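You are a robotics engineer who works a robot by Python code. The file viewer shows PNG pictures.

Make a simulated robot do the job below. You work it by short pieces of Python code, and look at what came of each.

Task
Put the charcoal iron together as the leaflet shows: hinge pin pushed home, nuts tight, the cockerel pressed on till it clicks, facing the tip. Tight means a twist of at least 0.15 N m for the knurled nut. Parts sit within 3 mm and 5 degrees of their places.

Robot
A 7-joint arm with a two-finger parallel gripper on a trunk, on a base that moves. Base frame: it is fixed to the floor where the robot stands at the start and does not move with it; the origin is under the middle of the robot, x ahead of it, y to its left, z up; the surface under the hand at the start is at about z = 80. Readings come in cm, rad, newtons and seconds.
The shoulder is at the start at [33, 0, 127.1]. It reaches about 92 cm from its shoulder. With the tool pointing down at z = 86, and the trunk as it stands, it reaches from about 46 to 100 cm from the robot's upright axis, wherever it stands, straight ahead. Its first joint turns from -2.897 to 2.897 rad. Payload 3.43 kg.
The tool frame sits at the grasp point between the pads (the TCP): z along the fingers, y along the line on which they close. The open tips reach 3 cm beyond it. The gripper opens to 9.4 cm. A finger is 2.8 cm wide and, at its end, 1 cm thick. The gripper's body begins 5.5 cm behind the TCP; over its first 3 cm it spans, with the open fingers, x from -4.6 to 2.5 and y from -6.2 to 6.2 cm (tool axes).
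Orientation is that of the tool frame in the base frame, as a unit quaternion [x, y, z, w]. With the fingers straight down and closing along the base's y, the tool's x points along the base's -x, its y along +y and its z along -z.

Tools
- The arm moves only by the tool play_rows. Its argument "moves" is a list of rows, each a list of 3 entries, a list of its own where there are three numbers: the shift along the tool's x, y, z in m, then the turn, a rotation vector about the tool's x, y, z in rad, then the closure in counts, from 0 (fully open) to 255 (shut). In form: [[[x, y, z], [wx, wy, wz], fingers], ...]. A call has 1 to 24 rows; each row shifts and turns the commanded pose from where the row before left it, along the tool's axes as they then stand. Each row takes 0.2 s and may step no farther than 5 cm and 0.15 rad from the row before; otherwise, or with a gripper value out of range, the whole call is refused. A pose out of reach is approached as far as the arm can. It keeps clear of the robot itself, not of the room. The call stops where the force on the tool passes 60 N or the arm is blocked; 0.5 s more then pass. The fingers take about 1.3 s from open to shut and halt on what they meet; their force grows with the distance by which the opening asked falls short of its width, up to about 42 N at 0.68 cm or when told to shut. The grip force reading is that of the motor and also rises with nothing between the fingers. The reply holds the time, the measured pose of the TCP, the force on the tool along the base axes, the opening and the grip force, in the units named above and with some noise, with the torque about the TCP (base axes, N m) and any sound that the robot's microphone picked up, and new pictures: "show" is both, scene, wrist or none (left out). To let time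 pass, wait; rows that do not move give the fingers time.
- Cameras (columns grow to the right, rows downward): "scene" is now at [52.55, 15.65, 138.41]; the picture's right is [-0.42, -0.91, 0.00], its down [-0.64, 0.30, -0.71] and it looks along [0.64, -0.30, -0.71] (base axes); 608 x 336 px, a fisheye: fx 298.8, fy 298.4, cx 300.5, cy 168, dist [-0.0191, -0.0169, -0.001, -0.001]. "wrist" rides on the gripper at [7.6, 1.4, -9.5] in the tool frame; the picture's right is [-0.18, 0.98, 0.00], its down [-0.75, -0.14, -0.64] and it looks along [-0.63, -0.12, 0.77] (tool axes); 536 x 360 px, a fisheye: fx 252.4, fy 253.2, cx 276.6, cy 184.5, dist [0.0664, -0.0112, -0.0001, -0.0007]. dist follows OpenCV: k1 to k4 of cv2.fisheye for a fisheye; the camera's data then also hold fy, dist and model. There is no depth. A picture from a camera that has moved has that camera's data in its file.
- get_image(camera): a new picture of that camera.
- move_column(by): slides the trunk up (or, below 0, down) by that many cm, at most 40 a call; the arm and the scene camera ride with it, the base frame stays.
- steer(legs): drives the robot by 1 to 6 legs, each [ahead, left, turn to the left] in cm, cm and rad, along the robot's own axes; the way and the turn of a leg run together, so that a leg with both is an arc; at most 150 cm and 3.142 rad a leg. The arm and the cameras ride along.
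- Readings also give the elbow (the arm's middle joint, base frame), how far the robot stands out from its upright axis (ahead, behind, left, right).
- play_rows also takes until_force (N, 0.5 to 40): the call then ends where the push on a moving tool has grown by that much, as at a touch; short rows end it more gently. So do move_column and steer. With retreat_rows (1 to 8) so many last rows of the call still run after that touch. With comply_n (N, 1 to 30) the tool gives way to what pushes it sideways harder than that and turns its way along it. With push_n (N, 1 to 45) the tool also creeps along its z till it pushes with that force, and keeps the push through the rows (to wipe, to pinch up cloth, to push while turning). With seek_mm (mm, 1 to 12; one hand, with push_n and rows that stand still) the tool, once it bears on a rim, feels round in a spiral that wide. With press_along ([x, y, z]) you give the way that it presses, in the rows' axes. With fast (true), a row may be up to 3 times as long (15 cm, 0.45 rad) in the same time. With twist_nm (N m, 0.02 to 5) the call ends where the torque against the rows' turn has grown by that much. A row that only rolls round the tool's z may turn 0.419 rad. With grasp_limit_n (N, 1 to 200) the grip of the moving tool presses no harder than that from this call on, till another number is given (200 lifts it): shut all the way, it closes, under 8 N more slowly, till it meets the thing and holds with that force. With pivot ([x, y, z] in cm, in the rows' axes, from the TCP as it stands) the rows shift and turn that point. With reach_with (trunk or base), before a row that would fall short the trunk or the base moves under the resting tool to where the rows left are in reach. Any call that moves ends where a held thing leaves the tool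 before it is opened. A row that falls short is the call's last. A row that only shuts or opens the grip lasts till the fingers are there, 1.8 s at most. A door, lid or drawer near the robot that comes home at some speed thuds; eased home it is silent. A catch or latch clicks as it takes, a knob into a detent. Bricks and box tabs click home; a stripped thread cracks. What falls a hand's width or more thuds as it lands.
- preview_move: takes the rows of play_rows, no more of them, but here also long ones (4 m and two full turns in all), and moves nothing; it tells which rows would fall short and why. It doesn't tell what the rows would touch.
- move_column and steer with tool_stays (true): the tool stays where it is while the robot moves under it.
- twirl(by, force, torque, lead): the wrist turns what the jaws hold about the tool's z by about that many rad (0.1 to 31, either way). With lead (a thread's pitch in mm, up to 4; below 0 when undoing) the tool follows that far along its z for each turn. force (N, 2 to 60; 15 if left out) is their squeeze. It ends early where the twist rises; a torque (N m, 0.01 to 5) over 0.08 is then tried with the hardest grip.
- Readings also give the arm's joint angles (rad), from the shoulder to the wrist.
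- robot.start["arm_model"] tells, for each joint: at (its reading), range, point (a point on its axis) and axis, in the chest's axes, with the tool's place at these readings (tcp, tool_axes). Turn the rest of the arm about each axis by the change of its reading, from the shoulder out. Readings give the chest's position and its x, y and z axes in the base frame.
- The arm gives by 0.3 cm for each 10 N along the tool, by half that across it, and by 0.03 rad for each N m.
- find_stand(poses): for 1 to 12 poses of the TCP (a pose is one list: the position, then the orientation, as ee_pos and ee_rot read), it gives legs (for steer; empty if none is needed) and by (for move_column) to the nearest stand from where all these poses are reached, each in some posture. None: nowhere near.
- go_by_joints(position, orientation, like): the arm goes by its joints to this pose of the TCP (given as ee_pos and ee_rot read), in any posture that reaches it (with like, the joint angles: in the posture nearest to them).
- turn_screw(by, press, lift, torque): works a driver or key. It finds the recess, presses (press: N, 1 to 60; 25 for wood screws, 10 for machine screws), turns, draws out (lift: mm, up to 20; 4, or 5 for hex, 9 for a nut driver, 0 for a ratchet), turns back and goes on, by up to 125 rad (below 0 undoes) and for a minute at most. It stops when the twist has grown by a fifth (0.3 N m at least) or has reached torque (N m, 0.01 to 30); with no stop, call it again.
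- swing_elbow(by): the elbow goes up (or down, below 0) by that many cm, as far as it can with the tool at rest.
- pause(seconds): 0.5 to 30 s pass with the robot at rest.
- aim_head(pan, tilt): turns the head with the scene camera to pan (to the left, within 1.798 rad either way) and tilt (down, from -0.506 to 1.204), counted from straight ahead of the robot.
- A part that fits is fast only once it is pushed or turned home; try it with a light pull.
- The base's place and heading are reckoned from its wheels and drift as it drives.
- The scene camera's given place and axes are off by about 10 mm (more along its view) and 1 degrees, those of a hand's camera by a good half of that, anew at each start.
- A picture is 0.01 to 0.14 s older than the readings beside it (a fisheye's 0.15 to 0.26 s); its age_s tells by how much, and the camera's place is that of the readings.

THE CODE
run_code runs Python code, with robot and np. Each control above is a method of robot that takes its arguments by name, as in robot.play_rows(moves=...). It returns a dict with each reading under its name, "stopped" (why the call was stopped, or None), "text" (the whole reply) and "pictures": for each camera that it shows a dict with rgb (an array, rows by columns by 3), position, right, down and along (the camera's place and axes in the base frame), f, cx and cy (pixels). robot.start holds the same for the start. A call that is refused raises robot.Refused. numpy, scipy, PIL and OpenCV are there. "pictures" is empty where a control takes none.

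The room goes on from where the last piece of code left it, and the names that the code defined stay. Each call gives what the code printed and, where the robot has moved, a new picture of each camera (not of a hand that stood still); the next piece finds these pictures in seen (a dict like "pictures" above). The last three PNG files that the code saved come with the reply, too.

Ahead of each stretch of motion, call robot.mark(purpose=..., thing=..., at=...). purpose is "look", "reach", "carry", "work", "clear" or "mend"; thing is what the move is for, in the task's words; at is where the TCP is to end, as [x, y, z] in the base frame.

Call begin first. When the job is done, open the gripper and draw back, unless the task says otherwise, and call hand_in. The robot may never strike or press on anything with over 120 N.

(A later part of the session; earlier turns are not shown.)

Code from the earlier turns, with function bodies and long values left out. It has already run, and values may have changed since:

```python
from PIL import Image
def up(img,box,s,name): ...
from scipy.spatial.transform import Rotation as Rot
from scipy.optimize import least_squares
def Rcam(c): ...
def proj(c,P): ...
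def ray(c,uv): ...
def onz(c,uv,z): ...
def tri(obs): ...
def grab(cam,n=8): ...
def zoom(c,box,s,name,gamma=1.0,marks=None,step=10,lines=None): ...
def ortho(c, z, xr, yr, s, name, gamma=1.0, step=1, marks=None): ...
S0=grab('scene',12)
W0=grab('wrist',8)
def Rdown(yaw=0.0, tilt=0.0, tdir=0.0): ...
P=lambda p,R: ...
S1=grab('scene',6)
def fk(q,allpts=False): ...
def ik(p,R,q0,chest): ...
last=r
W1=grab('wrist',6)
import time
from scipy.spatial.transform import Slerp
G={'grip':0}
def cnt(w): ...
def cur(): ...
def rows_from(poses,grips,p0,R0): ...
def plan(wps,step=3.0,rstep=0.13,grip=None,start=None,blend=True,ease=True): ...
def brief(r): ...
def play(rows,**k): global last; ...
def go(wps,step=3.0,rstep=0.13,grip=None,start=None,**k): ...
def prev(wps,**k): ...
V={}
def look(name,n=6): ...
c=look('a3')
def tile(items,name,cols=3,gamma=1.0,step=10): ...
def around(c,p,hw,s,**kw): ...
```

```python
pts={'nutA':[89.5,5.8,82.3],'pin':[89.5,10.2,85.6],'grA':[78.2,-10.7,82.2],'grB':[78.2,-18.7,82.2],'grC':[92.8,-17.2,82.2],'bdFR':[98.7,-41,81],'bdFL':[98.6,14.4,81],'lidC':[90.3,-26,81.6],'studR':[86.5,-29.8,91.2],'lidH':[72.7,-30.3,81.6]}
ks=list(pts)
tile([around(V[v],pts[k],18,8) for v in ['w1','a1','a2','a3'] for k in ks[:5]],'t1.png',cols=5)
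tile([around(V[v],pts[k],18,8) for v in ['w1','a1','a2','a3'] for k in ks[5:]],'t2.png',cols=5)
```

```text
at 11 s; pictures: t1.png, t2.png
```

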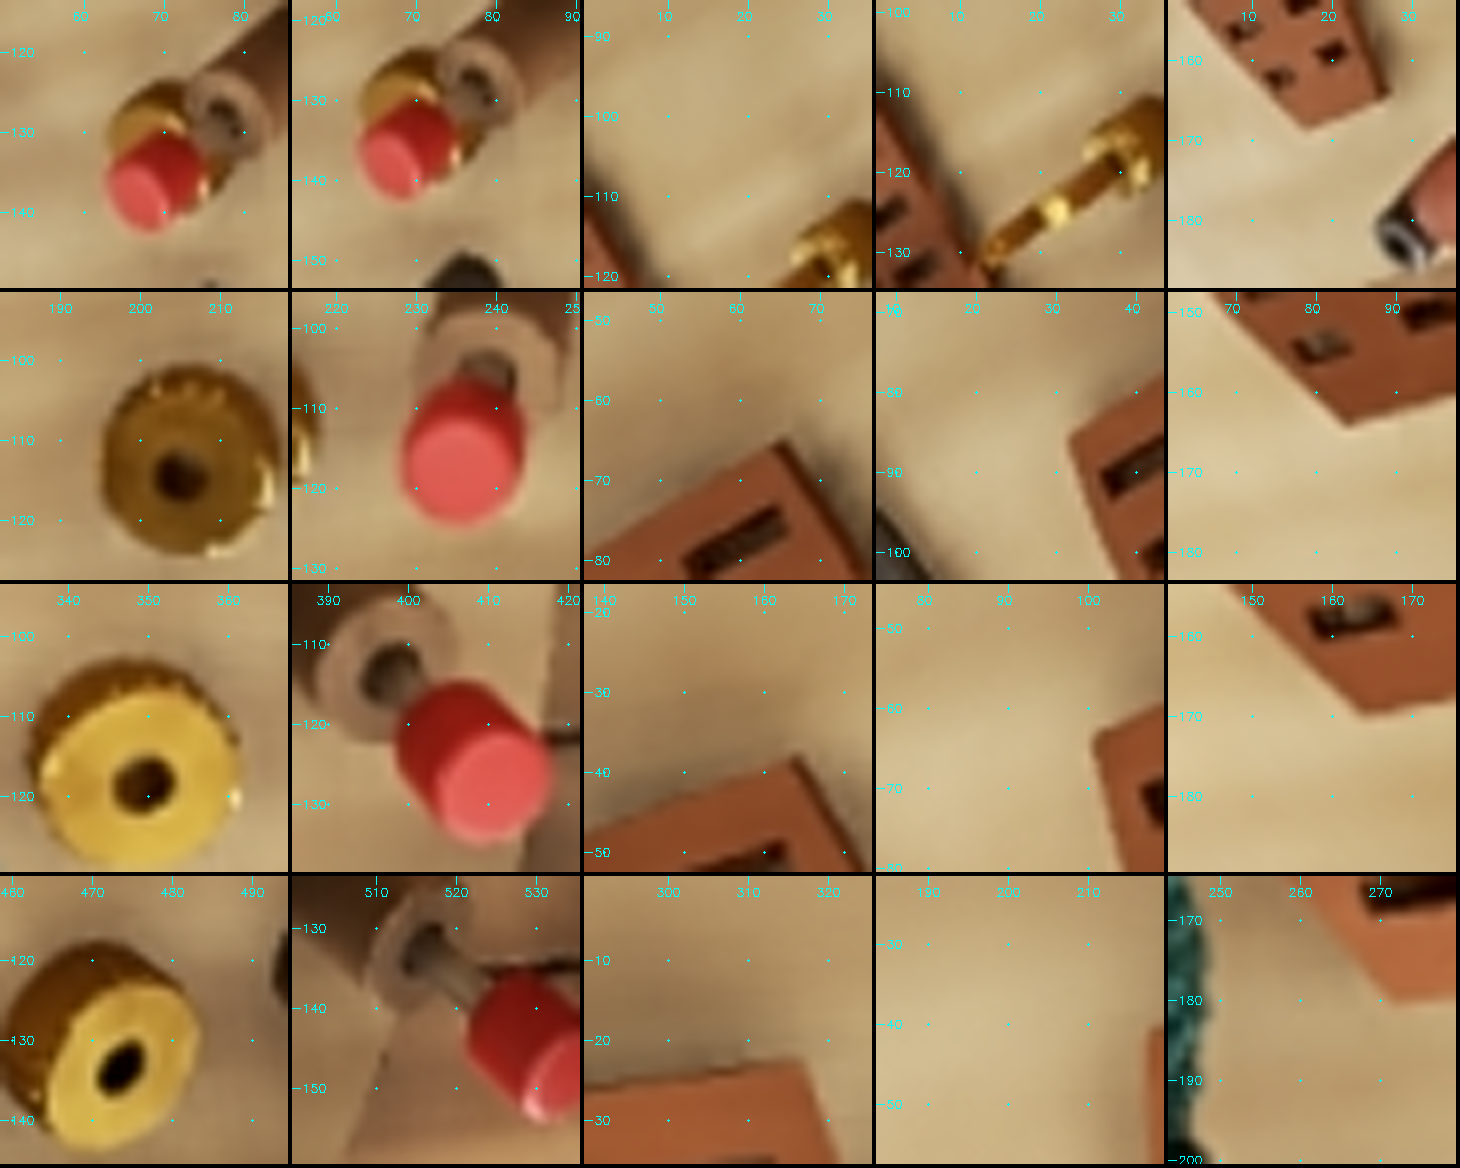

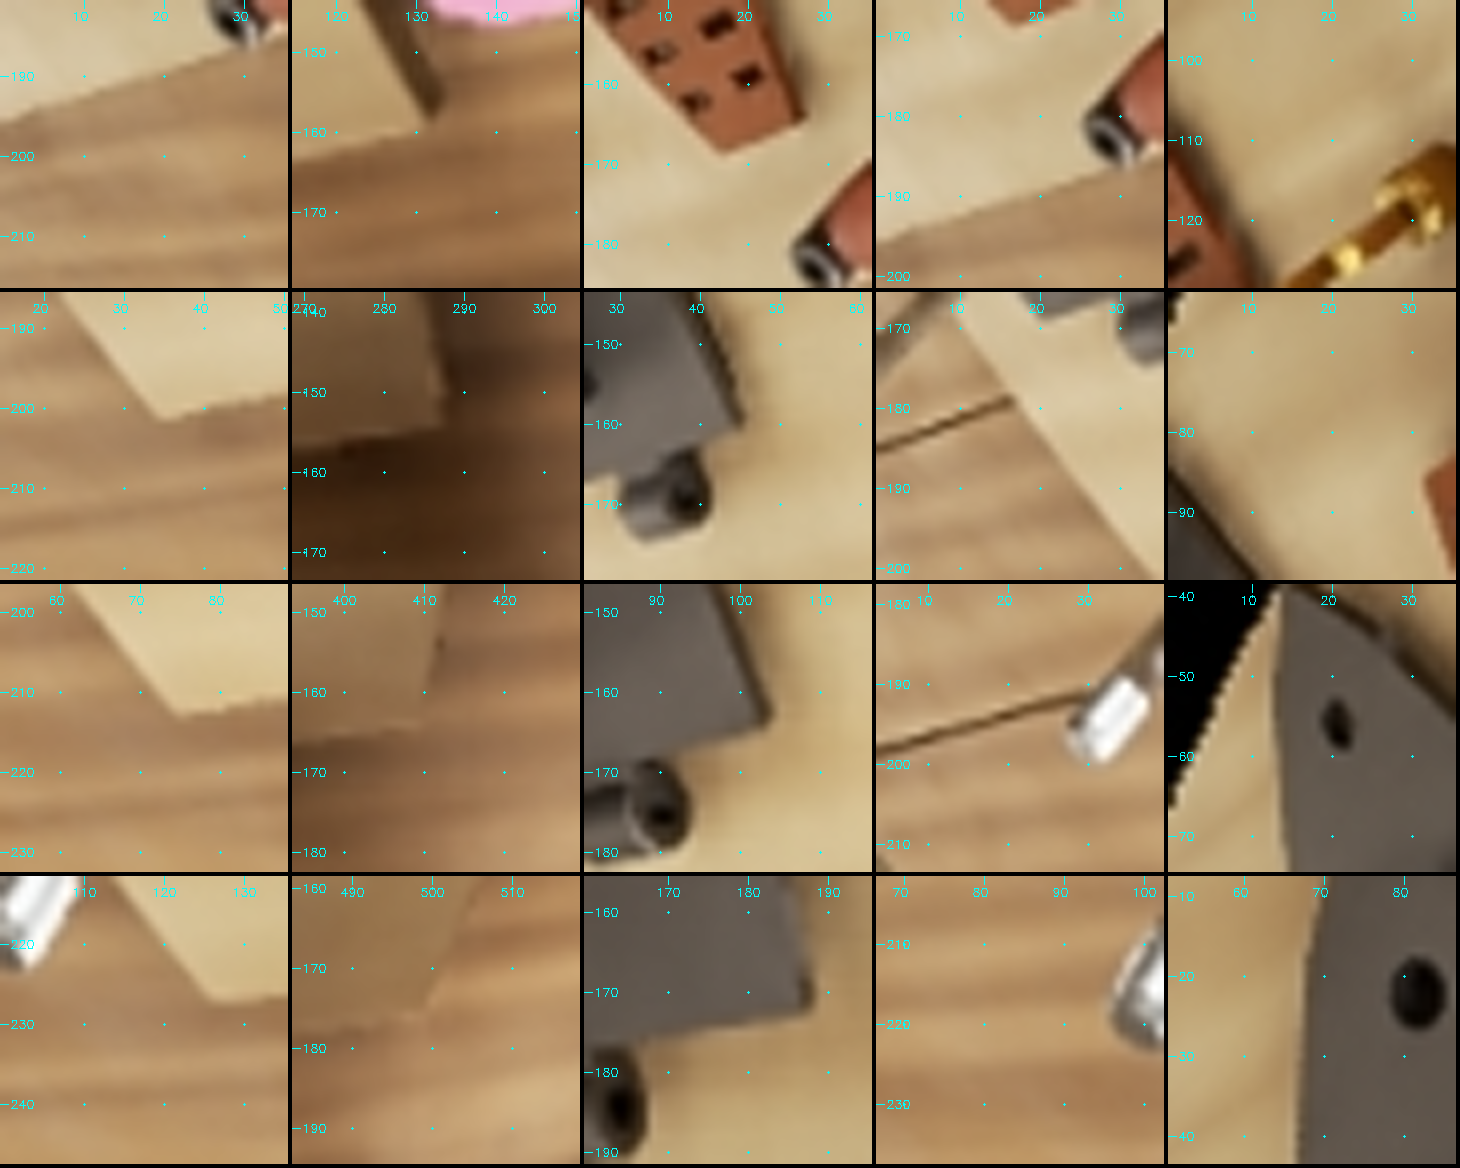

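```python
for i in range(4):
    c=robot.get_image(camera='wrist')['pictures']['wrist']; print(c['position'],c['along'].tolist(),c['age_s'])
for k,c in V.items():
    p,R=c['ee']; print(k,R.inv().apply(c['position']-p),R.inv().apply(c['along']).round(4).tolist(),R.inv().apply(c['right']).round(4).tolist())
Rt0=Rot.from_quat([0,1,0,0]).as_matrix()
u_,_,v_=np.linalg.svd(Rt0.T@Rcam(W0)); RTC=u_@v_; PTC=np.array([7.6,1.44,-9.48])
def toolpose(c):
    u_,_,v_=np.linalg.svd(Rcam(c)); R=u_@v_@RTC.T; return c['position']-R@PTC,R
def mkcam(c,p,R,x):
    Rc=R@Rot.from_rotvec(x[:3]).as_matrix()@RTC
    d=dict(c); d['position']=p+R@(PTC+x[3:6]); d['right'],d['down'],d['along']=Rc.T; d['tp']=p; d['tR']=R; return d
OB={'nutA':{'a1':(205,114.5),'a2':(349.4,118.6),'a3':(473.6,133.4)},
'pin':{'w1':(66.8,138.2),'a1':(235.3,117.7),'a2':(410.6,127.8)},
'grA':{'a1':(64.2,65.5),'a2':(163.2,38.3),'a3':(316.8,22.3)},
'grB':{'a1':(31.4,85.7),'a2':(100.3,63.7),'a3':(217.4,40.7)},
'grC':{'w1':(16.6,168.8),'a1':(83.8,164.4),'a2':(163.7,170),'a3':(271.2,180.6)},
'bdFR':{'a1':(34.4,201.6),'a2':(74.6,213.2),'a3':(126,227.4)},
'bdFL':{'w1':(131.8,159.4),'a1':(287.6,154.1),'a2':(409.6,164.2),'a3':(498.6,176.2)},
'lidC':{'a1':(44.7,160.6),'a2':(102.7,164.5),'a3':(187.2,172.6)},
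'lidH':{'a2':(20.8,56),'a3':(81.7,22.2)}}
FT=[(-4.7,(193.6,145.2)),(4.7,(358.3,118.8)),(-3.51,(212.5,141.7)),(3.51,(337.3,121.5)),(-1.995,(237,137)),(1.995,(311,125))]
FB=[(-4.7,(208.3,181)),(4.7,(357.7,159)),(-3.51,(225,178)),(-1.995,(248.5,176))]
CAL=np.zeros(6); DV={}
def BA(verbose=True,sp=0.04,sr=0.0015,fw=1.0):
    global CAL,PTS,DV
    vs=sorted({v for o in OB.values() for v in o}); ks=list(OB); TP={v:toolpose(V[v]) for v in vs}
    p0=np.array([tri([(mkcam(V[v],*TP[v],CAL),uv) for v,uv in OB[k].items()])[0] for k in ks])
    def un(x): return x[:6],x[6:10],x[10:10+6*len(vs)].reshape(-1,6),x[10+6*len(vs):].reshape(-1,3)
    def res(x,det=False):
        cal,f,dv,Pp=un(x); out=[cal[:3]/0.01,cal[3:]/0.5,(dv[:,:3]/sr).ravel(),(dv[:,3:]/sp).ravel(),[(f[0]-1.2)/.5,(f[1]-3)/.1,f[2]/.1,f[3]/.05]]; D={}
        for i,v in enumerate(vs):
            c=mkcam(V[v],TP[v][0]+dv[i,3:],Rot.from_rotvec(dv[i,:3]).as_matrix()@TP[v][1],cal)
            idx=[j for j,k in enumerate(ks) if v in OB[k]]
            e=proj(c,Pp[idx])-np.array([OB[ks[j]][v] for j in idx]); out.append(e.ravel()/0.4)
            for j,ee in zip(idx,e): D[(ks[j],v)]=ee
        c=mkcam(W0,np.zeros(3),np.eye(3),cal)
        e1=proj(c,[[f[0],y+np.sign(y)*f[2],f[1]] for y,_ in FT])-[u for _,u in FT]
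        e2=proj(c,[[-f[0]+f[3],y+np.sign(y)*f[2],f[1]] for y,_ in FB])-[u for _,u in FB]
        out+= [fw*e1.ravel()/.5,fw*(e2/[.7,2]).ravel()]
        if det: return D,e1,e2
        return np.concatenate(out)
    s=least_squares(res,np.r_[CAL,1.2,3,0,0,np.zeros(6*len(vs)),p0.ravel()],loss='soft_l1',f_scale=2)
    cal,f,dv,Pp=un(s.x); CAL=cal.copy(); PTS=dict(zip(ks,Pp)); DV=dict(zip(vs,dv)); D,e1,e2=res(s.x,True)
    sd=np.sqrt(np.diag(np.linalg.inv(s.jac.T@s.jac)))
    print('rot deg',np.degrees(cal[:3]),'t',cal[3:],'sd',np.degrees(sd[:3]),sd[3:6],'f',f,'cost',s.cost)
    if verbose:
        for k in ks: print(k,PTS[k].round(2),{v:D[(k,v)].round(1).tolist() for v in OB[k]})
        for v in vs: print(v,np.degrees(DV[v][:3]).round(2),DV[v][3:].round(2))
        print(e1.round(1).tolist(),e2.round(1).tolist())
def C(v,adj=True):
    p,R=toolpose(V[v])
    if adj and v in DV: p=p+DV[v][3:]; R=Rot.from_rotvec(DV[v][:3]).as_matrix()@R
    return mkcam(V[v],p,R,CAL)
def CT(v): return mkcam(V[v],np.zeros(3),np.eye(3),CAL)
BA()
```

```text
[ 76.7  -12.71 102.01] [0.6339, -0.1205, -0.764] 0.202
[ 76.7  -12.71 102.01] [0.6339, -0.1205, -0.764] 0.202
[ 76.7  -12.71 102.01] [0.6339, -0.1205, -0.764] 0.202
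[ 76.7  -12.71 102.01] [0.6339, -0.1205, -0.764] 0.202
w1 [ 7.509  1.56  -9.575] [-0.6327, -0.12, 0.765] [-0.1876, 0.9823, -0.001]
a1 [ 7.559  1.38  -9.525] [-0.6327, -0.1199, 0.765] [-0.1864, 0.9825, -0.0003]
a2 [ 7.479  1.489 -9.542] [-0.6312, -0.1204, 0.7662] [-0.187, 0.9823, 0.0003]
a3 [ 7.682  1.521 -9.534] [-0.6308, -0.119, 0.7668] [-0.1852, 0.9827, 0.0002]
rot deg [-0.47   0.34  -0.673] t [ 0.173 -0.215 -0.13 ] sd [0.139 0.502 0.132] [0.132 0.046 0.161] f [ 1.357  3.009  0.099 -0.002] cost 14.316787349760496
nutA [89.91  5.96 82.05] {'a1': [-0.0, -0.1], 'a2': [0.0, -0.2], 'a3': [-0.1, 0.3]}
pin [89.13 10.53 86.79] {'w1': [0.2, -0.0], 'a1': [-0.2, 0.2], 'a2': [0.2, -0.2]}
grA [ 78.42 -10.16  82.  ] {'a1': [-0.1, -0.0], 'a2': [0.1, -0.2], 'a3': [-0.1, 0.1]}
grB [ 78.42 -17.69  82.13] {'a1': [-0.2, -0.1], 'a2': [0.1, -0.4], 'a3': [-0.0, 0.3]}
grC [ 92.59 -16.22  81.9 ] {'w1': [0.1, 0.1], 'a1': [-0.0, -0.3], 'a2': [0.0, 0.1], 'a3': [-0.0, 0.0]}
bdFR [ 97.98 -38.58  81.03] {'a1': [0.2, -0.2], 'a2': [-0.2, 0.0], 'a3': [0.0, 0.1]}
bdFL [98.16 14.5  80.65] {'w1': [0.1, 0.1], 'a1': [-0.2, 0.3], 'a2': [0.0, -0.1], 'a3': [0.1, -0.3]}
lidC [ 89.9  -24.53  82.02] {'a1': [-0.0, -0.0], 'a2': [0.0, 0.2], 'a3': [-0.0, -0.1]}
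lidH [ 73.04 -28.49  82.22] {'a2': [0.0, 0.1], 'a3': [-0.0, -0.1]}
a1 [-0.03  0.04 -0.11] [-0.02 -0.06  0.01]
a2 [0.04 0.03 0.  ] [-0.07  0.07 -0.01]
a3 [-0.03 -0.03  0.03] [ 0.06 -0.02  0.01]
w1 [ 0.03 -0.04  0.07] [ 0.02  0.01 -0.01]
[[0.0, 0.1], [-0.0, -0.0], [-0.3, -0.1], [0.2, -0.1], [0.1, 0.0], [-0.4, 0.1]] [[0.1, -0.4], [0.2, -0.2], [0.6, -0.0], [-0.1, -1.5]]
at 11 s; pictures: none, as the robot has not moved
```

```python
LEV=[['grA','grB','grC'],['bdFR','bdFL'],['lidC','lidH']]
def BA(verbose=True,sp=0.05,sr=0.0015,fw=1.0):
    global CAL,PTS,DV
    vs=sorted({v for o in OB.values() for v in o}); ks=list(OB); TP={v:toolpose(V[v]) for v in vs}
    p0=np.array([tri([(mkcam(V[v],*TP[v],CAL),uv) for v,uv in OB[k].items()])[0] for k in ks])
    def un(x): return x[:6],x[6:10],x[10:10+6*len(vs)].reshape(-1,6),x[10+6*len(vs):].reshape(-1,3)
    IDX={v:[j for j,k in enumerate(ks) if v in OB[k]] for v in vs}; UV={v:np.array([OB[ks[j]][v] for j in IDX[v]]) for v in vs}
    def res(x,det=False):
        cal,f,dv,Pp=un(x); out=[cal[:3]/0.01,cal[3:]/0.5,(dv[:,:3]/sr).ravel(),(dv[:,3:]/sp).ravel(),[(f[0]-1.4)/.1,(f[1]-3)/.1,f[2]/.1,f[3]/.05]]; D={}
        for i,v in enumerate(vs):
            c=mkcam(V[v],TP[v][0]+dv[i,3:],Rot.from_rotvec(dv[i,:3]).as_matrix()@TP[v][1],cal)
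            e=proj(c,Pp[IDX[v]])-UV[v]; out.append(e.ravel()/0.35)
            if det:
                for j,ee in zip(IDX[v],e): D[(ks[j],v)]=ee
        for L in LEV:
            z=Pp[[ks.index(k) for k in L],2]; out.append((z-z.mean())/0.01)
        c=mkcam(W0,np.zeros(3),np.eye(3),cal)
        e1=proj(c,[[f[0],y+np.sign(y)*f[2],f[1]] for y,_ in FT])-[u for _,u in FT]
        e2=proj(c,[[-f[0]+f[3],y+np.sign(y)*f[2],f[1]] for y,_ in FB])-[u for _,u in FB]
        out+= [fw*e1.ravel()/.4,fw*(e2/[.7,2]).ravel()]
        if det: return D,e1,e2
        return np.concatenate(out)
    s=least_squares(res,np.r_[CAL,1.4,3,0,0,np.zeros(6*len(vs)),p0.ravel()],loss='soft_l1',f_scale=2,x_scale='jac')
    cal,f,dv,Pp=un(s.x); CAL=cal.copy(); PTS=dict(zip(ks,Pp)); DV=dict(zip(vs,dv)); D,e1,e2=res(s.x,True)
    sd=np.sqrt(np.diag(np.linalg.inv(s.jac.T@s.jac)))
    print('rot deg',np.degrees(cal[:3]),'t',cal[3:],'sd',np.degrees(sd[:3]),sd[3:6],'f',f,'cost',s.cost)
    if verbose:
        for k in ks: print(k,PTS[k].round(2),{v:D[(k,v)].round(1).tolist() for v in OB[k] if abs(D[(k,v)]).max()>.5})
        for v in vs: print(v,np.degrees(DV[v][:3]).round(2),DV[v][3:].round(2))
BA()
c=C('a3'); zg=PTS['grA'][2]
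b=onz(c,[[278,92]],zg)[0]; print('fin base',b)
for z in [84.5,85,85.5]: print(z,onz(c,[[279,110],[284.5,144.5],[275,110],[283,109.5]],z).round(2).tolist())
def box(x0,x1,y0,y1,z0,z1):
    L=[[[x0,y0,z],[x1,y0,z],[x1,y1,z],[x0,y1,z],[x0,y0,z]] for z in (z0,z1)]+[[[x,y,z0],[x,y,z1]] for x in (x0,x1) for y in (y0,y1)]
    return [dense(l) for l in L]
def dense(l,n=8):
    l=np.array(l,float); return np.vstack([np.linspace(l[i],l[i+1],n) for i in range(len(l)-1)])
L=box(b[0],b[0]+3,b[1]-.3,b[1]+.3,zg,zg+3)
tile([around(C(v),[85,-14,83.5],35,7,lines=L) for v in ['a1','a2','a3']],'t1.png')
ortho(c,zg,(76,95),(-21,-7),50,'o.png')
```

```text
rot deg [-0.597 -0.016 -0.696] t [ 0.273 -0.247 -0.118] sd [0.102 0.265 0.106] [0.09  0.034 0.14 ] f [1.366 3.007 0.106 0.003] cost 16.09507234911975
nutA [89.98  6.02 82.1 ] {}
pin [89.17 10.59 86.85] {}
grA [ 78.48 -10.14  81.89] {}
grB [ 78.49 -17.75  81.89] {}
grC [ 92.69 -16.2   81.89] {}
bdFR [ 98.27 -38.89  80.8 ] {}
bdFL [98.22 14.56 80.79] {}
lidC [ 90.02 -24.59  81.9 ] {}
lidH [ 73.05 -28.67  81.9 ] {}
a1 [ 0.    0.02 -0.11] [-0.03 -0.05  0.02]
a2 [0.03 0.01 0.  ] [-0.08  0.11 -0.02]
a3 [-0.01 -0.    0.03] [ 0.08 -0.03 -0.01]
w1 [-0.01 -0.03  0.05] [0.02 0.01 0.  ]
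fin base [ 83.551 -13.931  81.891]
84.5 [[84.05, -13.98, 84.5], [87.1, -14.04, 84.5], [84.0, -14.27, 84.5], [84.06, -13.68, 84.5]]
85 [[83.84, -13.95, 85.0], [86.8, -14.01, 85.0], [83.78, -14.23, 85.0], [83.85, -13.66, 85.0]]
85.5 [[83.62, -13.92, 85.5], [86.5, -13.98, 85.5], [83.57, -14.2, 85.5], [83.63, -13.64, 85.5]]
at 11 s; pictures: t1.png, o.png
```

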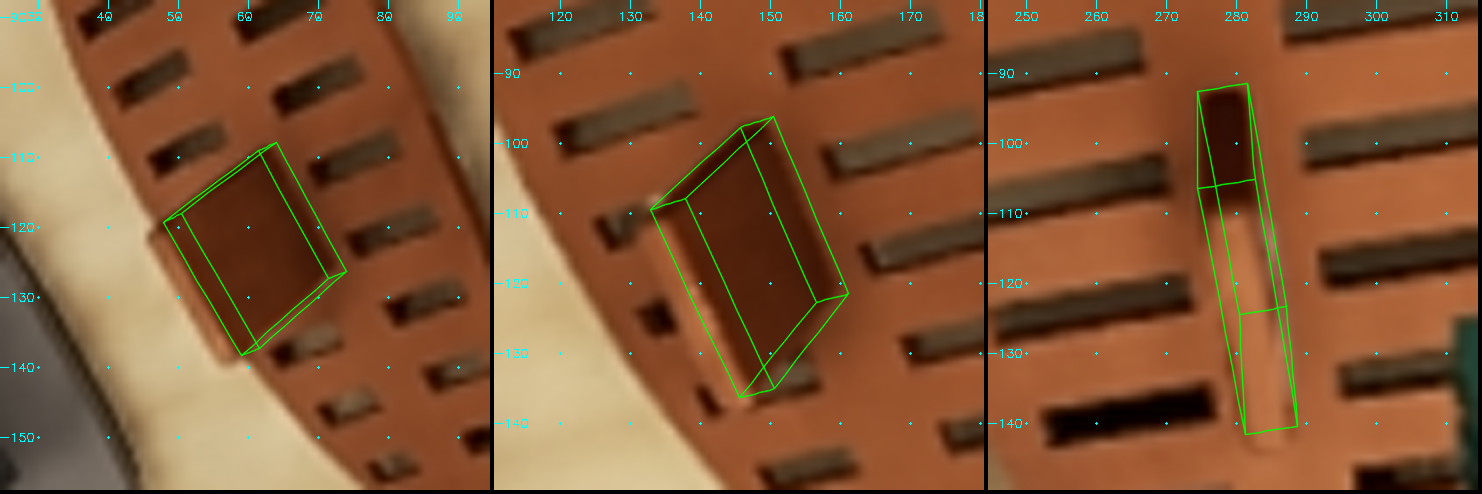

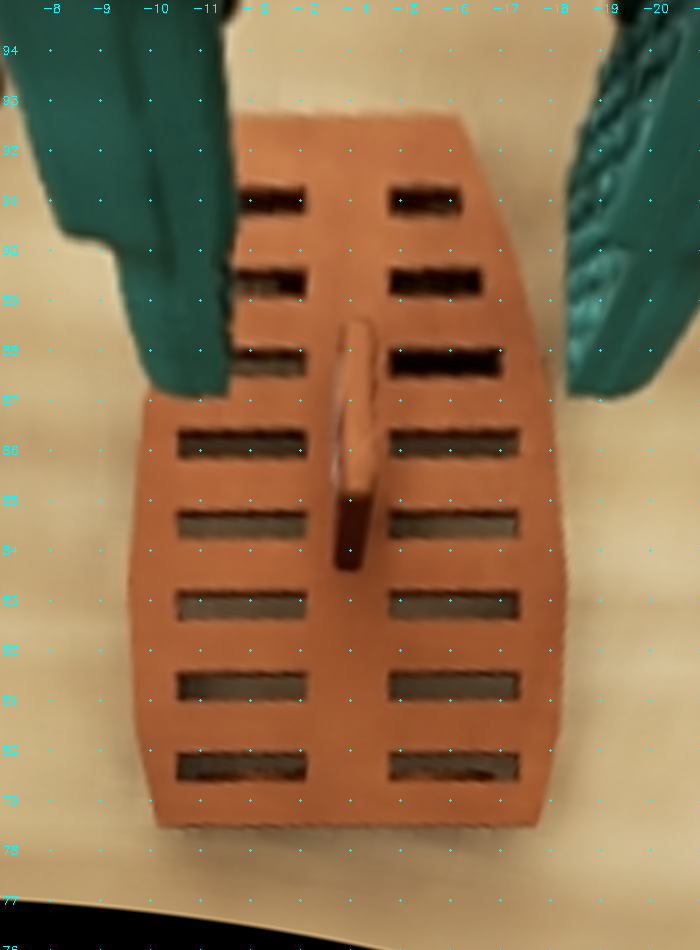

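```python
robot.mark(purpose='reach',thing='grate',at=[85.0,-13.94,86.2])
go([([85.0,-13.94,86.2],Rdown(0))],step=2,grip=cnt(2.5))
c=look('a4')
play([[[0,0,0],[0,0,0],255]])
c=look('a5')
prev([([85,-13.94,95],None),([100,2,98],Rdown(-50)),([109.5,9.7,96],Rdown(-90)),([109.5,9.7,86],None)])
print(toolpose(V['a4'])[0],toolpose(V['a5'])[0])
ortho(C('a5'),zg,(76,95),(-21,-7),50,'o.png')
```

```text
t 12.8 stop None p [84.97, -13.92, 86.28] e [-0.   -0.34 -0.11] F [0.3, -0.2, 0.0] T [-0.02, -0.02, -0.01] open 2.53 gf 0.1 
   q [-0.658, 1.004, 1.724, 1.923, -0.983, -1.634, -1.293] elb [78.82, 18.86, 106.94] chest [52.3, 2.84, 127.12] {"joints allow a turn about the tool's z of": [4.538, -2.094]}
t 13.8 stop None p [84.98, -13.83, 86.21] e [ 0.   -0.34  0.11] F [2.1, 3.0, 1.8] T [0.08, 0.08, 0.01] open 0.56 gf 41.9 
   q [-0.656, 1.004, 1.723, 1.925, -0.983, -1.637, -1.295] elb [79.1, 18.68, 106.67] chest [52.29, 2.86, 127.11] {'mean force': [0.24, 1.16, 0.96], "joints allow a turn about the tool's z of": [4.538, -2.094]}
every row is in reach
[ 85.006 -13.804  86.386] [ 84.902 -13.986  86.336]
at 14 s; pictures: scene, wrist, o.png
```

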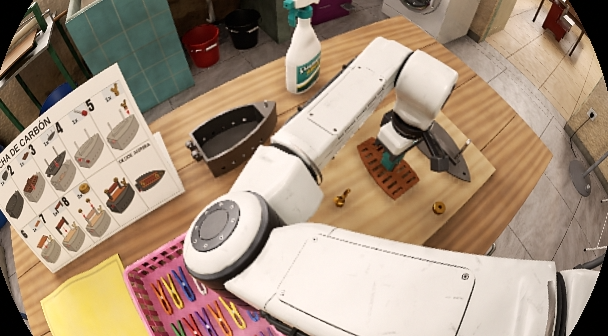

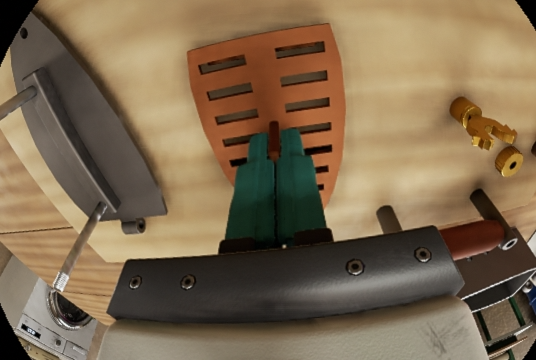

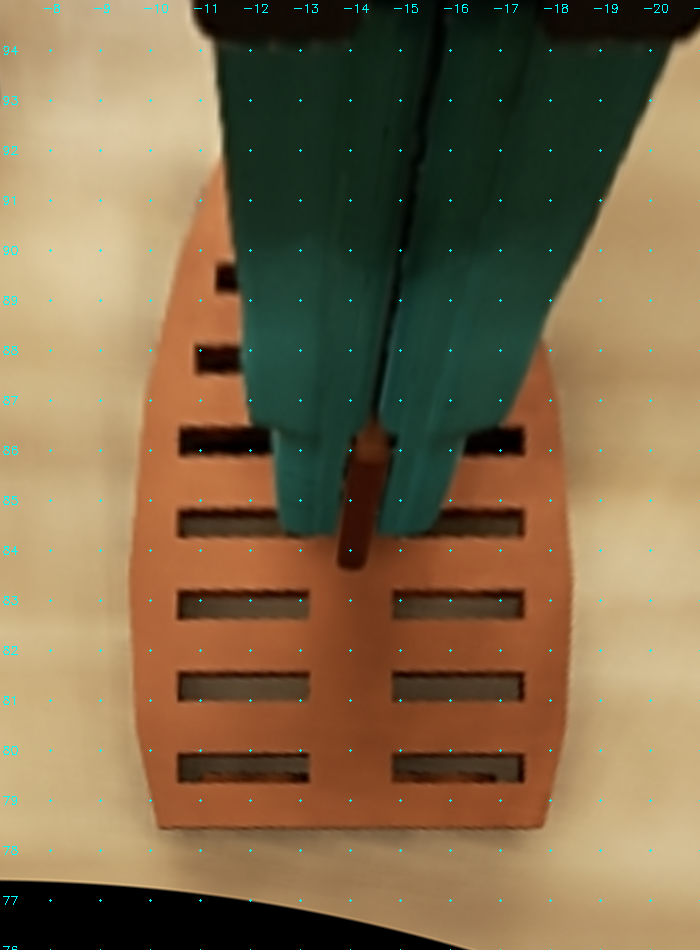

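```python
robot.mark(purpose='carry',thing='grate',at=[109.5,9.7,86.3])
go([([85.3,-13.7,94],Rdown(0)),([100,1,96.5],Rdown(-50))]); look('b1')
go([([109.3,9.7,94.5],Rdown(-90))]); look('b2')
zoom(V['b1'],(0,0,536,280),2,'b1.png',step=40)
zoom(V['b2'],(150,0,400,250),5,'b2.png',step=20,gamma=.7)
zoom(V['a5'],(435,85,535,185),9,'ck.png')
```

```text
t 16.5 stop None p [100.09, 0.84, 96.39] e [-50.05   0.31   0.15] F [0.4, 0.5, -2.8] T [-0.02, 0.01, 0.01] open 0.56 gf 41.8 
   q [-0.824, 1.311, 1.576, 1.628, -1.311, -1.587, 0.066] elb [79.63, 26.68, 117.52] chest [52.31, 2.85, 127.07] {"joints allow a turn about the tool's z of": [2.967, -3.142]}
t 18.6 stop None p [109.33, 9.74, 94.5] e [-90.16   0.    -0.  ] F [-0.6, 0.1, -2.9] T [-0.02, 0.02, 0.02] open 0.56 gf 42.1 
   q [-0.78, 1.349, 1.587, 1.185, -1.37, -1.473, 1.155] elb [80.59, 25.63, 118.98] chest [52.31, 2.86, 127.14] {"joints allow a turn about the tool's z of": [1.745, -4.189]}
at 19 s; pictures: scene, wrist, b1.png, b2.png, ck.png
```

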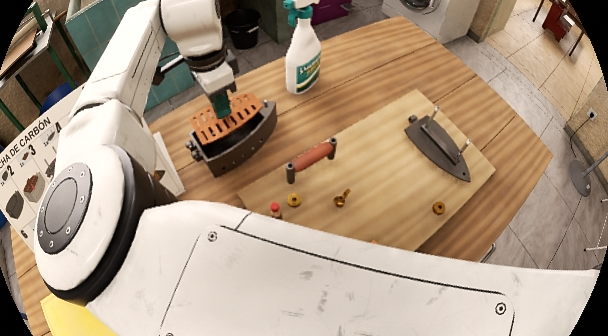

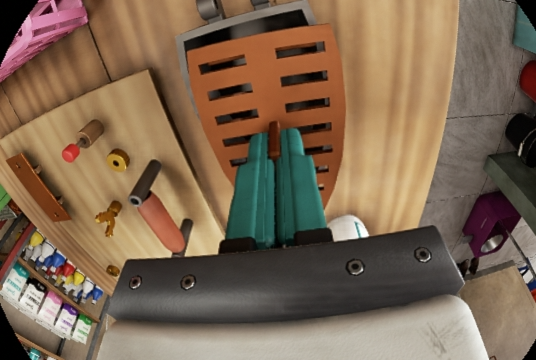

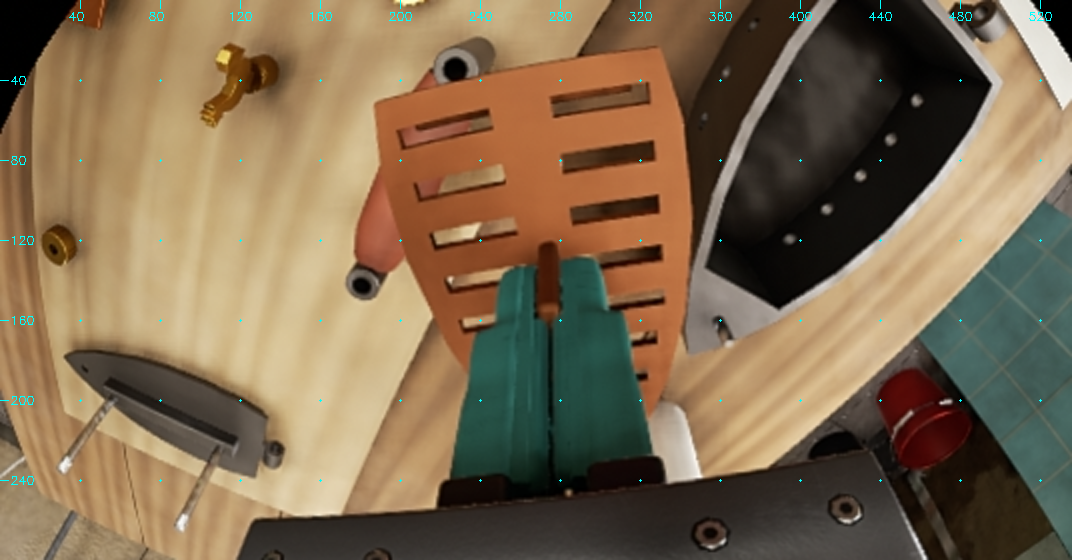

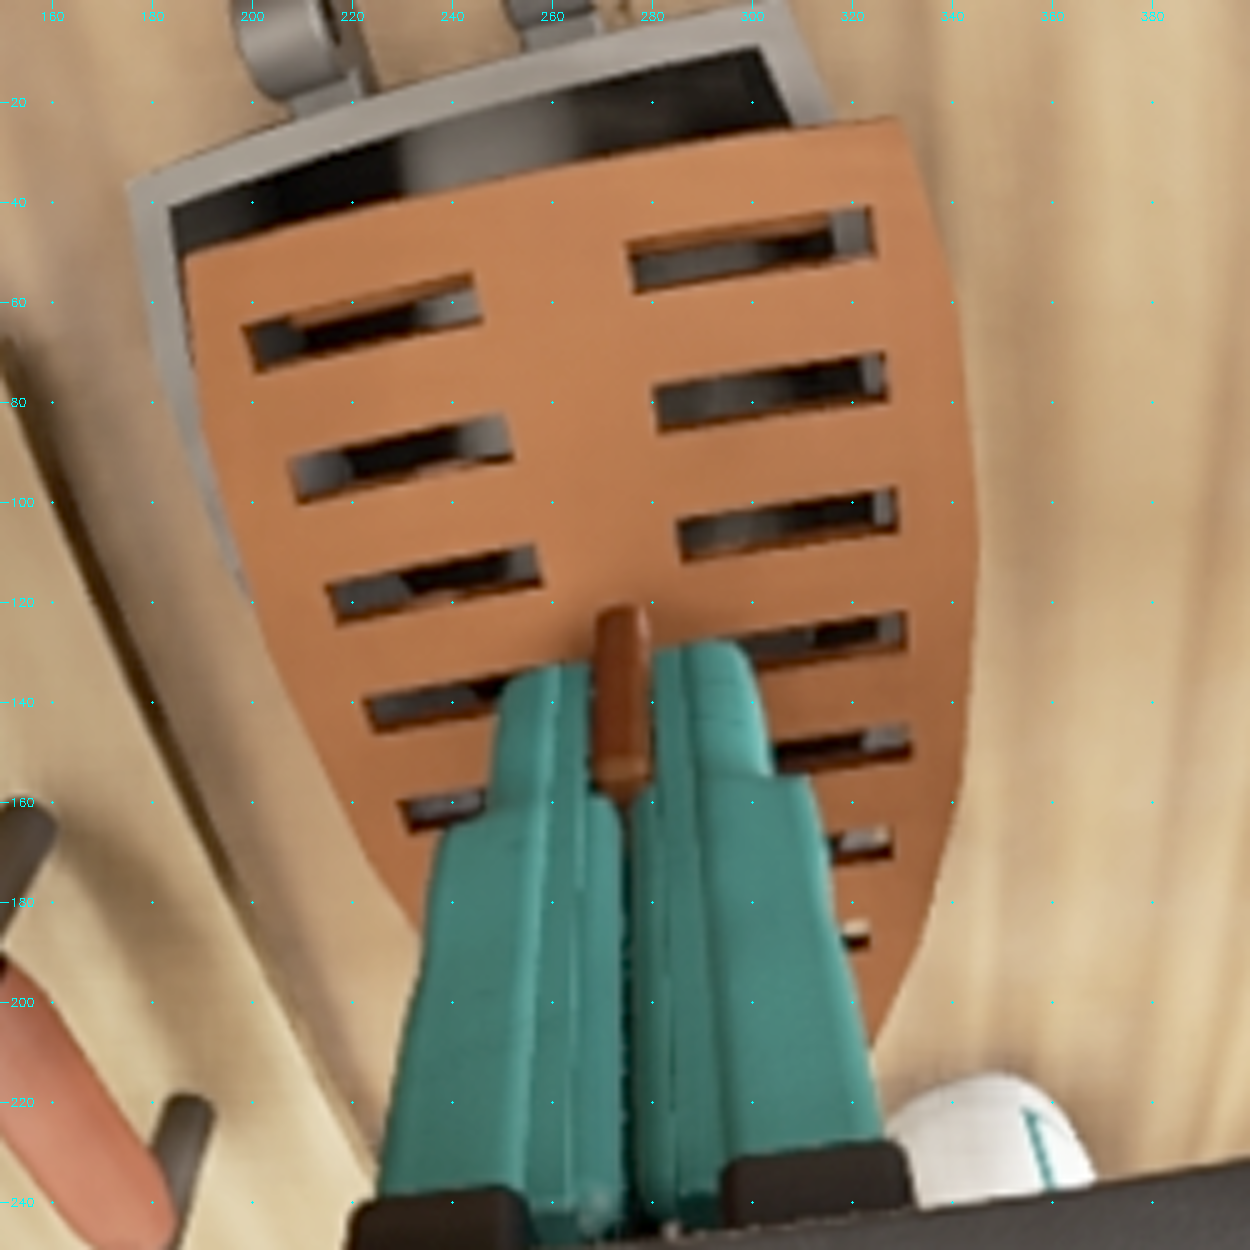

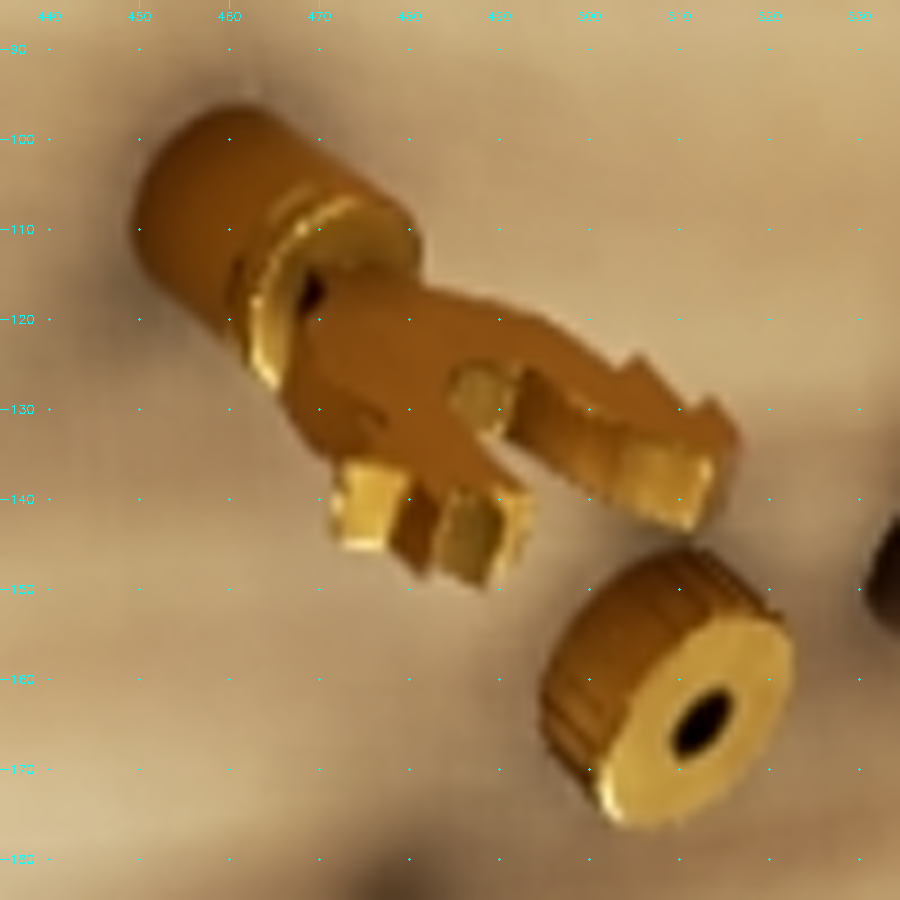

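```python
def at(v,uv,hw=18,s=8,**kw): return (C(v),(int(uv[0])-hw,int(uv[1])-hw,int(uv[0])+hw,int(uv[1])+hw),s,kw)
tile([at('b1',u) for u in [(227,33),(181,142),(42,185),(133,208),(27,124),(353,134),(389,154),(497,41),(362,165),(344,175)]]+[at('b2',u) for u in [(68,155),(117,160),(149,68),(135,197),(181,255)]]+[at('a3',u) for u in [(383,214),(473,198),(515,233)]]+[at('a1',u) for u in [(122,184),(314,216)]],'t1.png',cols=5,gamma=.8)
tile([at('a4',proj(C('a4'),PTS[k])[0]) for k in ['nutA','grA','grB','lidC','lidH']]+[at('a5',proj(C('a5'),PTS[k])[0]) for k in ['nutA','bdFR','lidC','lidH']]+[at('a5',(511,243))]+[at('b1',(32,233)),at('b1',(90,262)),at('a3',(28,105)),at('a3',(102,217)),at('a5',(60,286))],'t2.png',cols=5,gamma=.8)
```

```text
at 19 s; pictures: t1.png, t2.png
```

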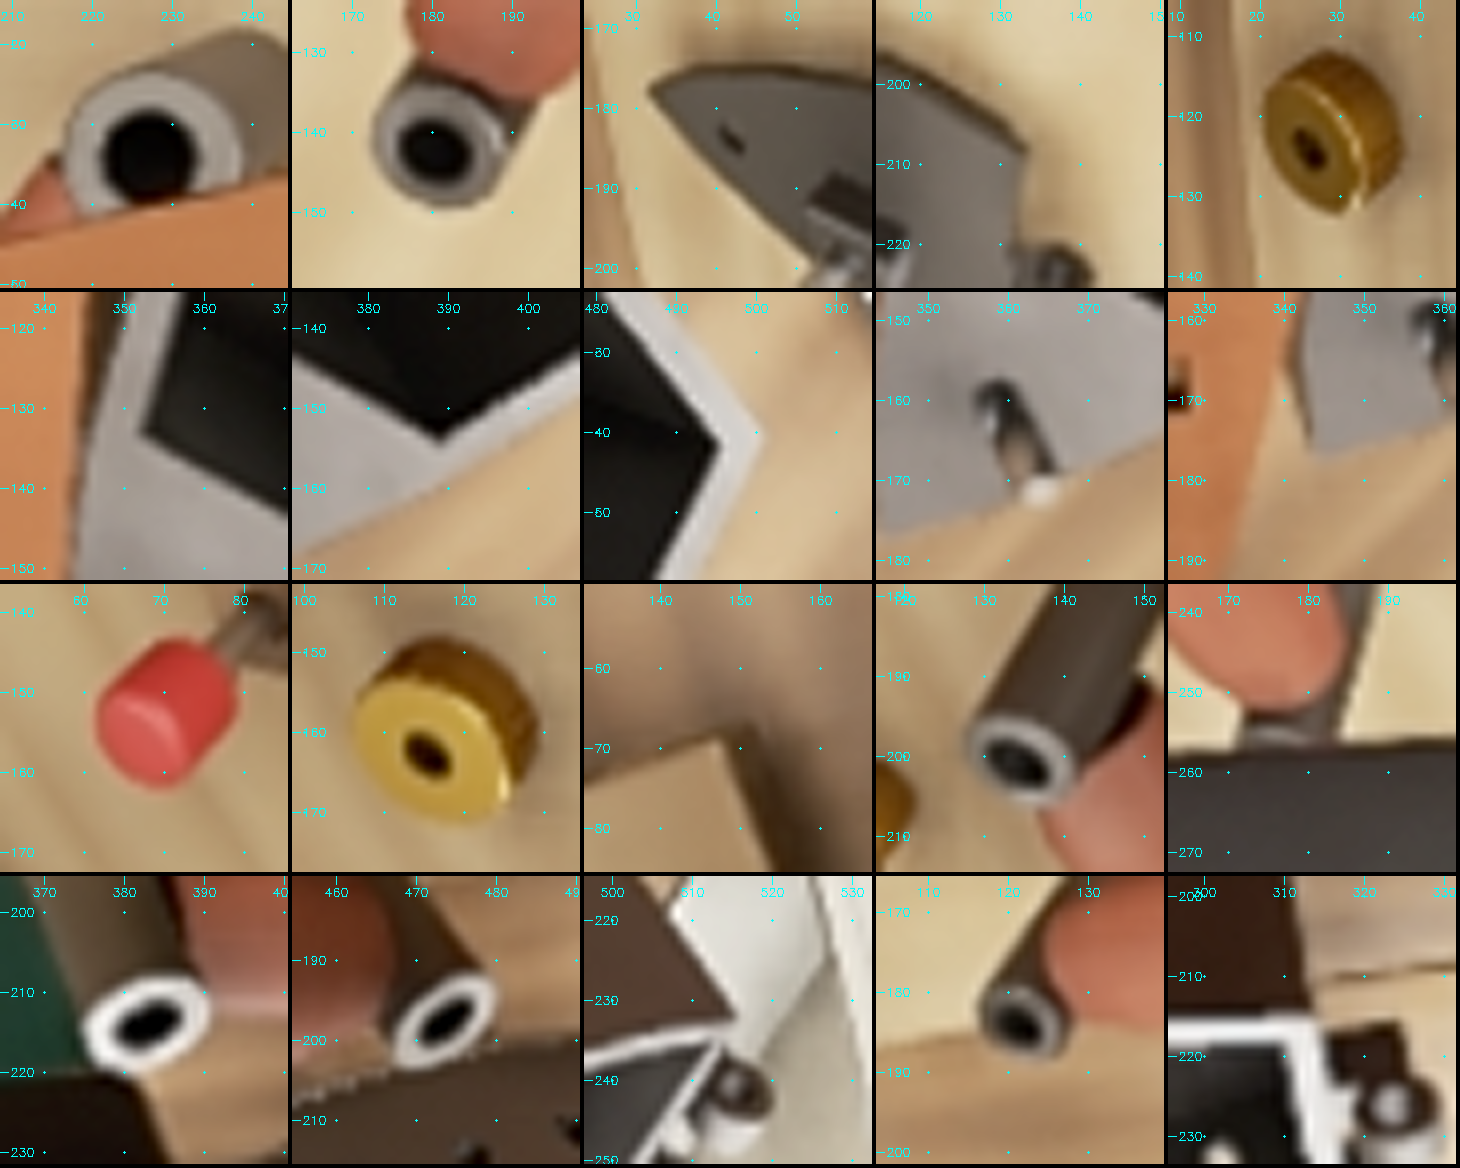

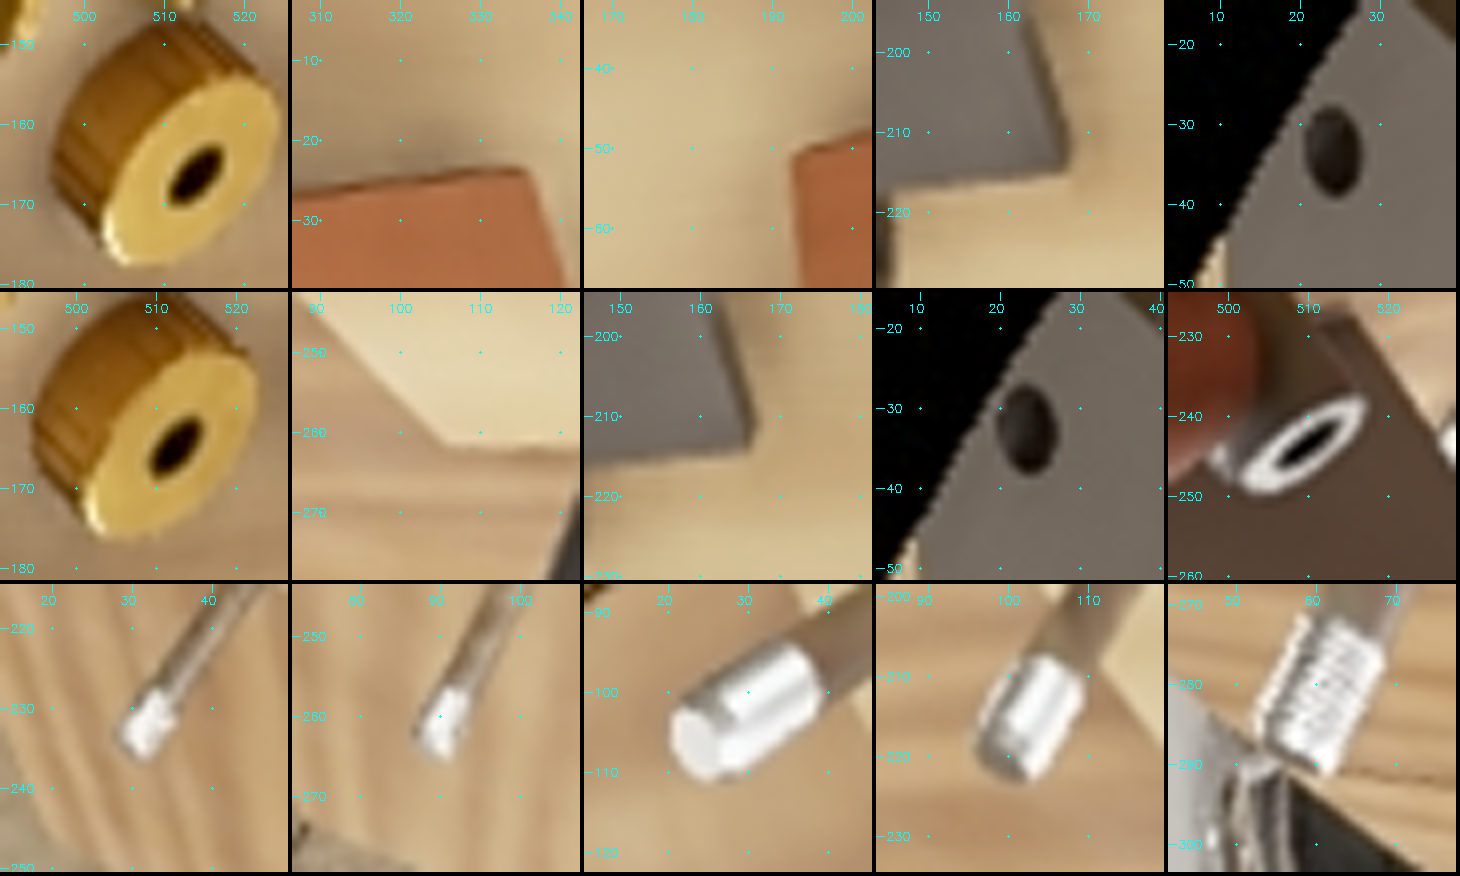

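```python
def add(k,**o): OB.setdefault(k,{}).update(o)
add('hL',b1=(227.2,34.0),b2=(134.2,200.7),a3=(473.4,197.7),a5=(509.3,243.6))
add('hR',b1=(180.4,142.3),a3=(382.8,214.2),a1=(121.2,184.3))
add('lidH',b1=(41.8,183.9),a4=(24.2,33.3),a5=(23.4,32.6))
add('lidC',b1=(133.2,208.8),a4=(166.9,214.8),a5=(166,214.1))
add('pin',b2=(67.3,156.3)); add('nutA',b2=(115.3,162.8),a4=(513.9,166.3),a5=(512.4,164.8))
add('bdFL',b2=(147.3,68.6)); add('bdFR',a5=(105.4,261.8))
add('grA',a4=(335.7,23.6)); add('grB',a4=(192.2,50.9))
add('inFar',b1=(495.5,41.7),b2=(301.3,8.7))
add('inNear',b2=(183.2,41.2),a1=(309.8,218.4),a3=(512.2,235.6))
add('outNear',b2=(174.8,36.4),a1=(313.5,214.9),a3=(515.8,232.4))
add('studF',b1=(30.2,234.2),a3=(23.4,106.8)); add('studR',b1=(88.7,263.8),a3=(99.5,220.2),a2=(29.6,197.6),a5=(57,289.3))
LEV+= [['hL','hR'],['inFar','inNear','outNear'],['studF','studR']]
BA()
zr=PTS['inFar'][2]
q=onz(C('b1'),[[352,133],[389,154.3],[343.3,176.8],[358.5,160]],zr); print(q)
print(onz(C('b1'),[[26,124.2]],PTS['nutA'][2]))
mid=(PTS['inFar']+PTS['inNear'])/2; d=PTS['inFar']-PTS['inNear']; print('mid',mid,'w',np.linalg.norm(d),'ang',np.degrees(np.arctan2(d[1],d[0])))
for t in [(q[0]+q[1])/2,q[2],q[3]]:
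    e=t-mid; print(np.linalg.norm(e),np.degrees(np.arctan2(e[1],e[0])))
zt=C('a5')['tp'][2]-PTS['grA'][2]; print('zt',zt)
print(onz(CT('b2'),[[186.8,50.8],[329.2,23]],zt))
```

```text
rot deg [-0.586 -0.276 -0.721] t [ 0.28  -0.249 -0.035] sd [0.071 0.146 0.082] [0.06  0.024 0.125] f [ 1.345  3.005  0.09  -0.014] cost 56.805359745422116
nutA [89.94  6.16 82.32] {}
pin [89.15 10.67 86.99] {}
grA [78.57 -9.88 82.06] {}
grB [ 78.58 -17.42  82.06] {}
grC [ 92.69 -15.91  82.06] {}
bdFR [ 98.21 -38.44  81.02] {}
bdFL [98.15 14.65 81.02] {}
lidC [ 90.02 -24.19  82.11] {}
lidH [ 73.21 -28.17  82.11] {}
hL [94.14  4.19 87.31] {}
hR [94.14 -5.85 87.31] {}
inFar [112.33  16.83  86.92] {}
inNear [104.56  16.42  86.93] {}
outNear [104.09  16.91  86.92] {}
studF [ 77.02 -28.25  90.95] {'b1': [-0.3, 0.8]}
studR [ 86.96 -28.36  90.96] {}
a1 [ 0.02  0.06 -0.09] [-0.06 -0.    0.04]
a2 [0.04 0.01 0.01] [-0.09  0.28  0.01]
a3 [ 0.05 -0.02  0.04] [0.1  0.24 0.03]
a4 [-0.07  0.03 -0.03] [-0.06 -0.16 -0.14]
a5 [ 0.11 -0.01  0.05] [ 0.08  0.03 -0.04]
b1 [-0.15  0.04  0.03] [ 0.01 -0.07  0.08]
b2 [-0.03 -0.05 -0.02] [ 0.05 -0.05 -0.03]
w1 [-0.04  0.01 -0.01] [-0.01 -0.03  0.02]
[[106.828   2.175  86.923]
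 [111.428   2.397  86.923]
 [109.228  -2.01   86.923]
 [109.229   0.302  86.923]]
[[ 71.378 -17.066  82.32 ]]
mid [108.446  16.625  86.924] w 7.777870713807148 ang 2.9694613019228675
14.35559074151641 -87.27535512843956
18.651339008464756 -87.59490422736158
16.342248316511707 -87.25232162007097
zt 4.233331919532816
[[ 6.464 -3.752  4.233]
 [ 6.448  3.794  4.233]]
at 19 s; pictures: none, as the robot has not moved
```

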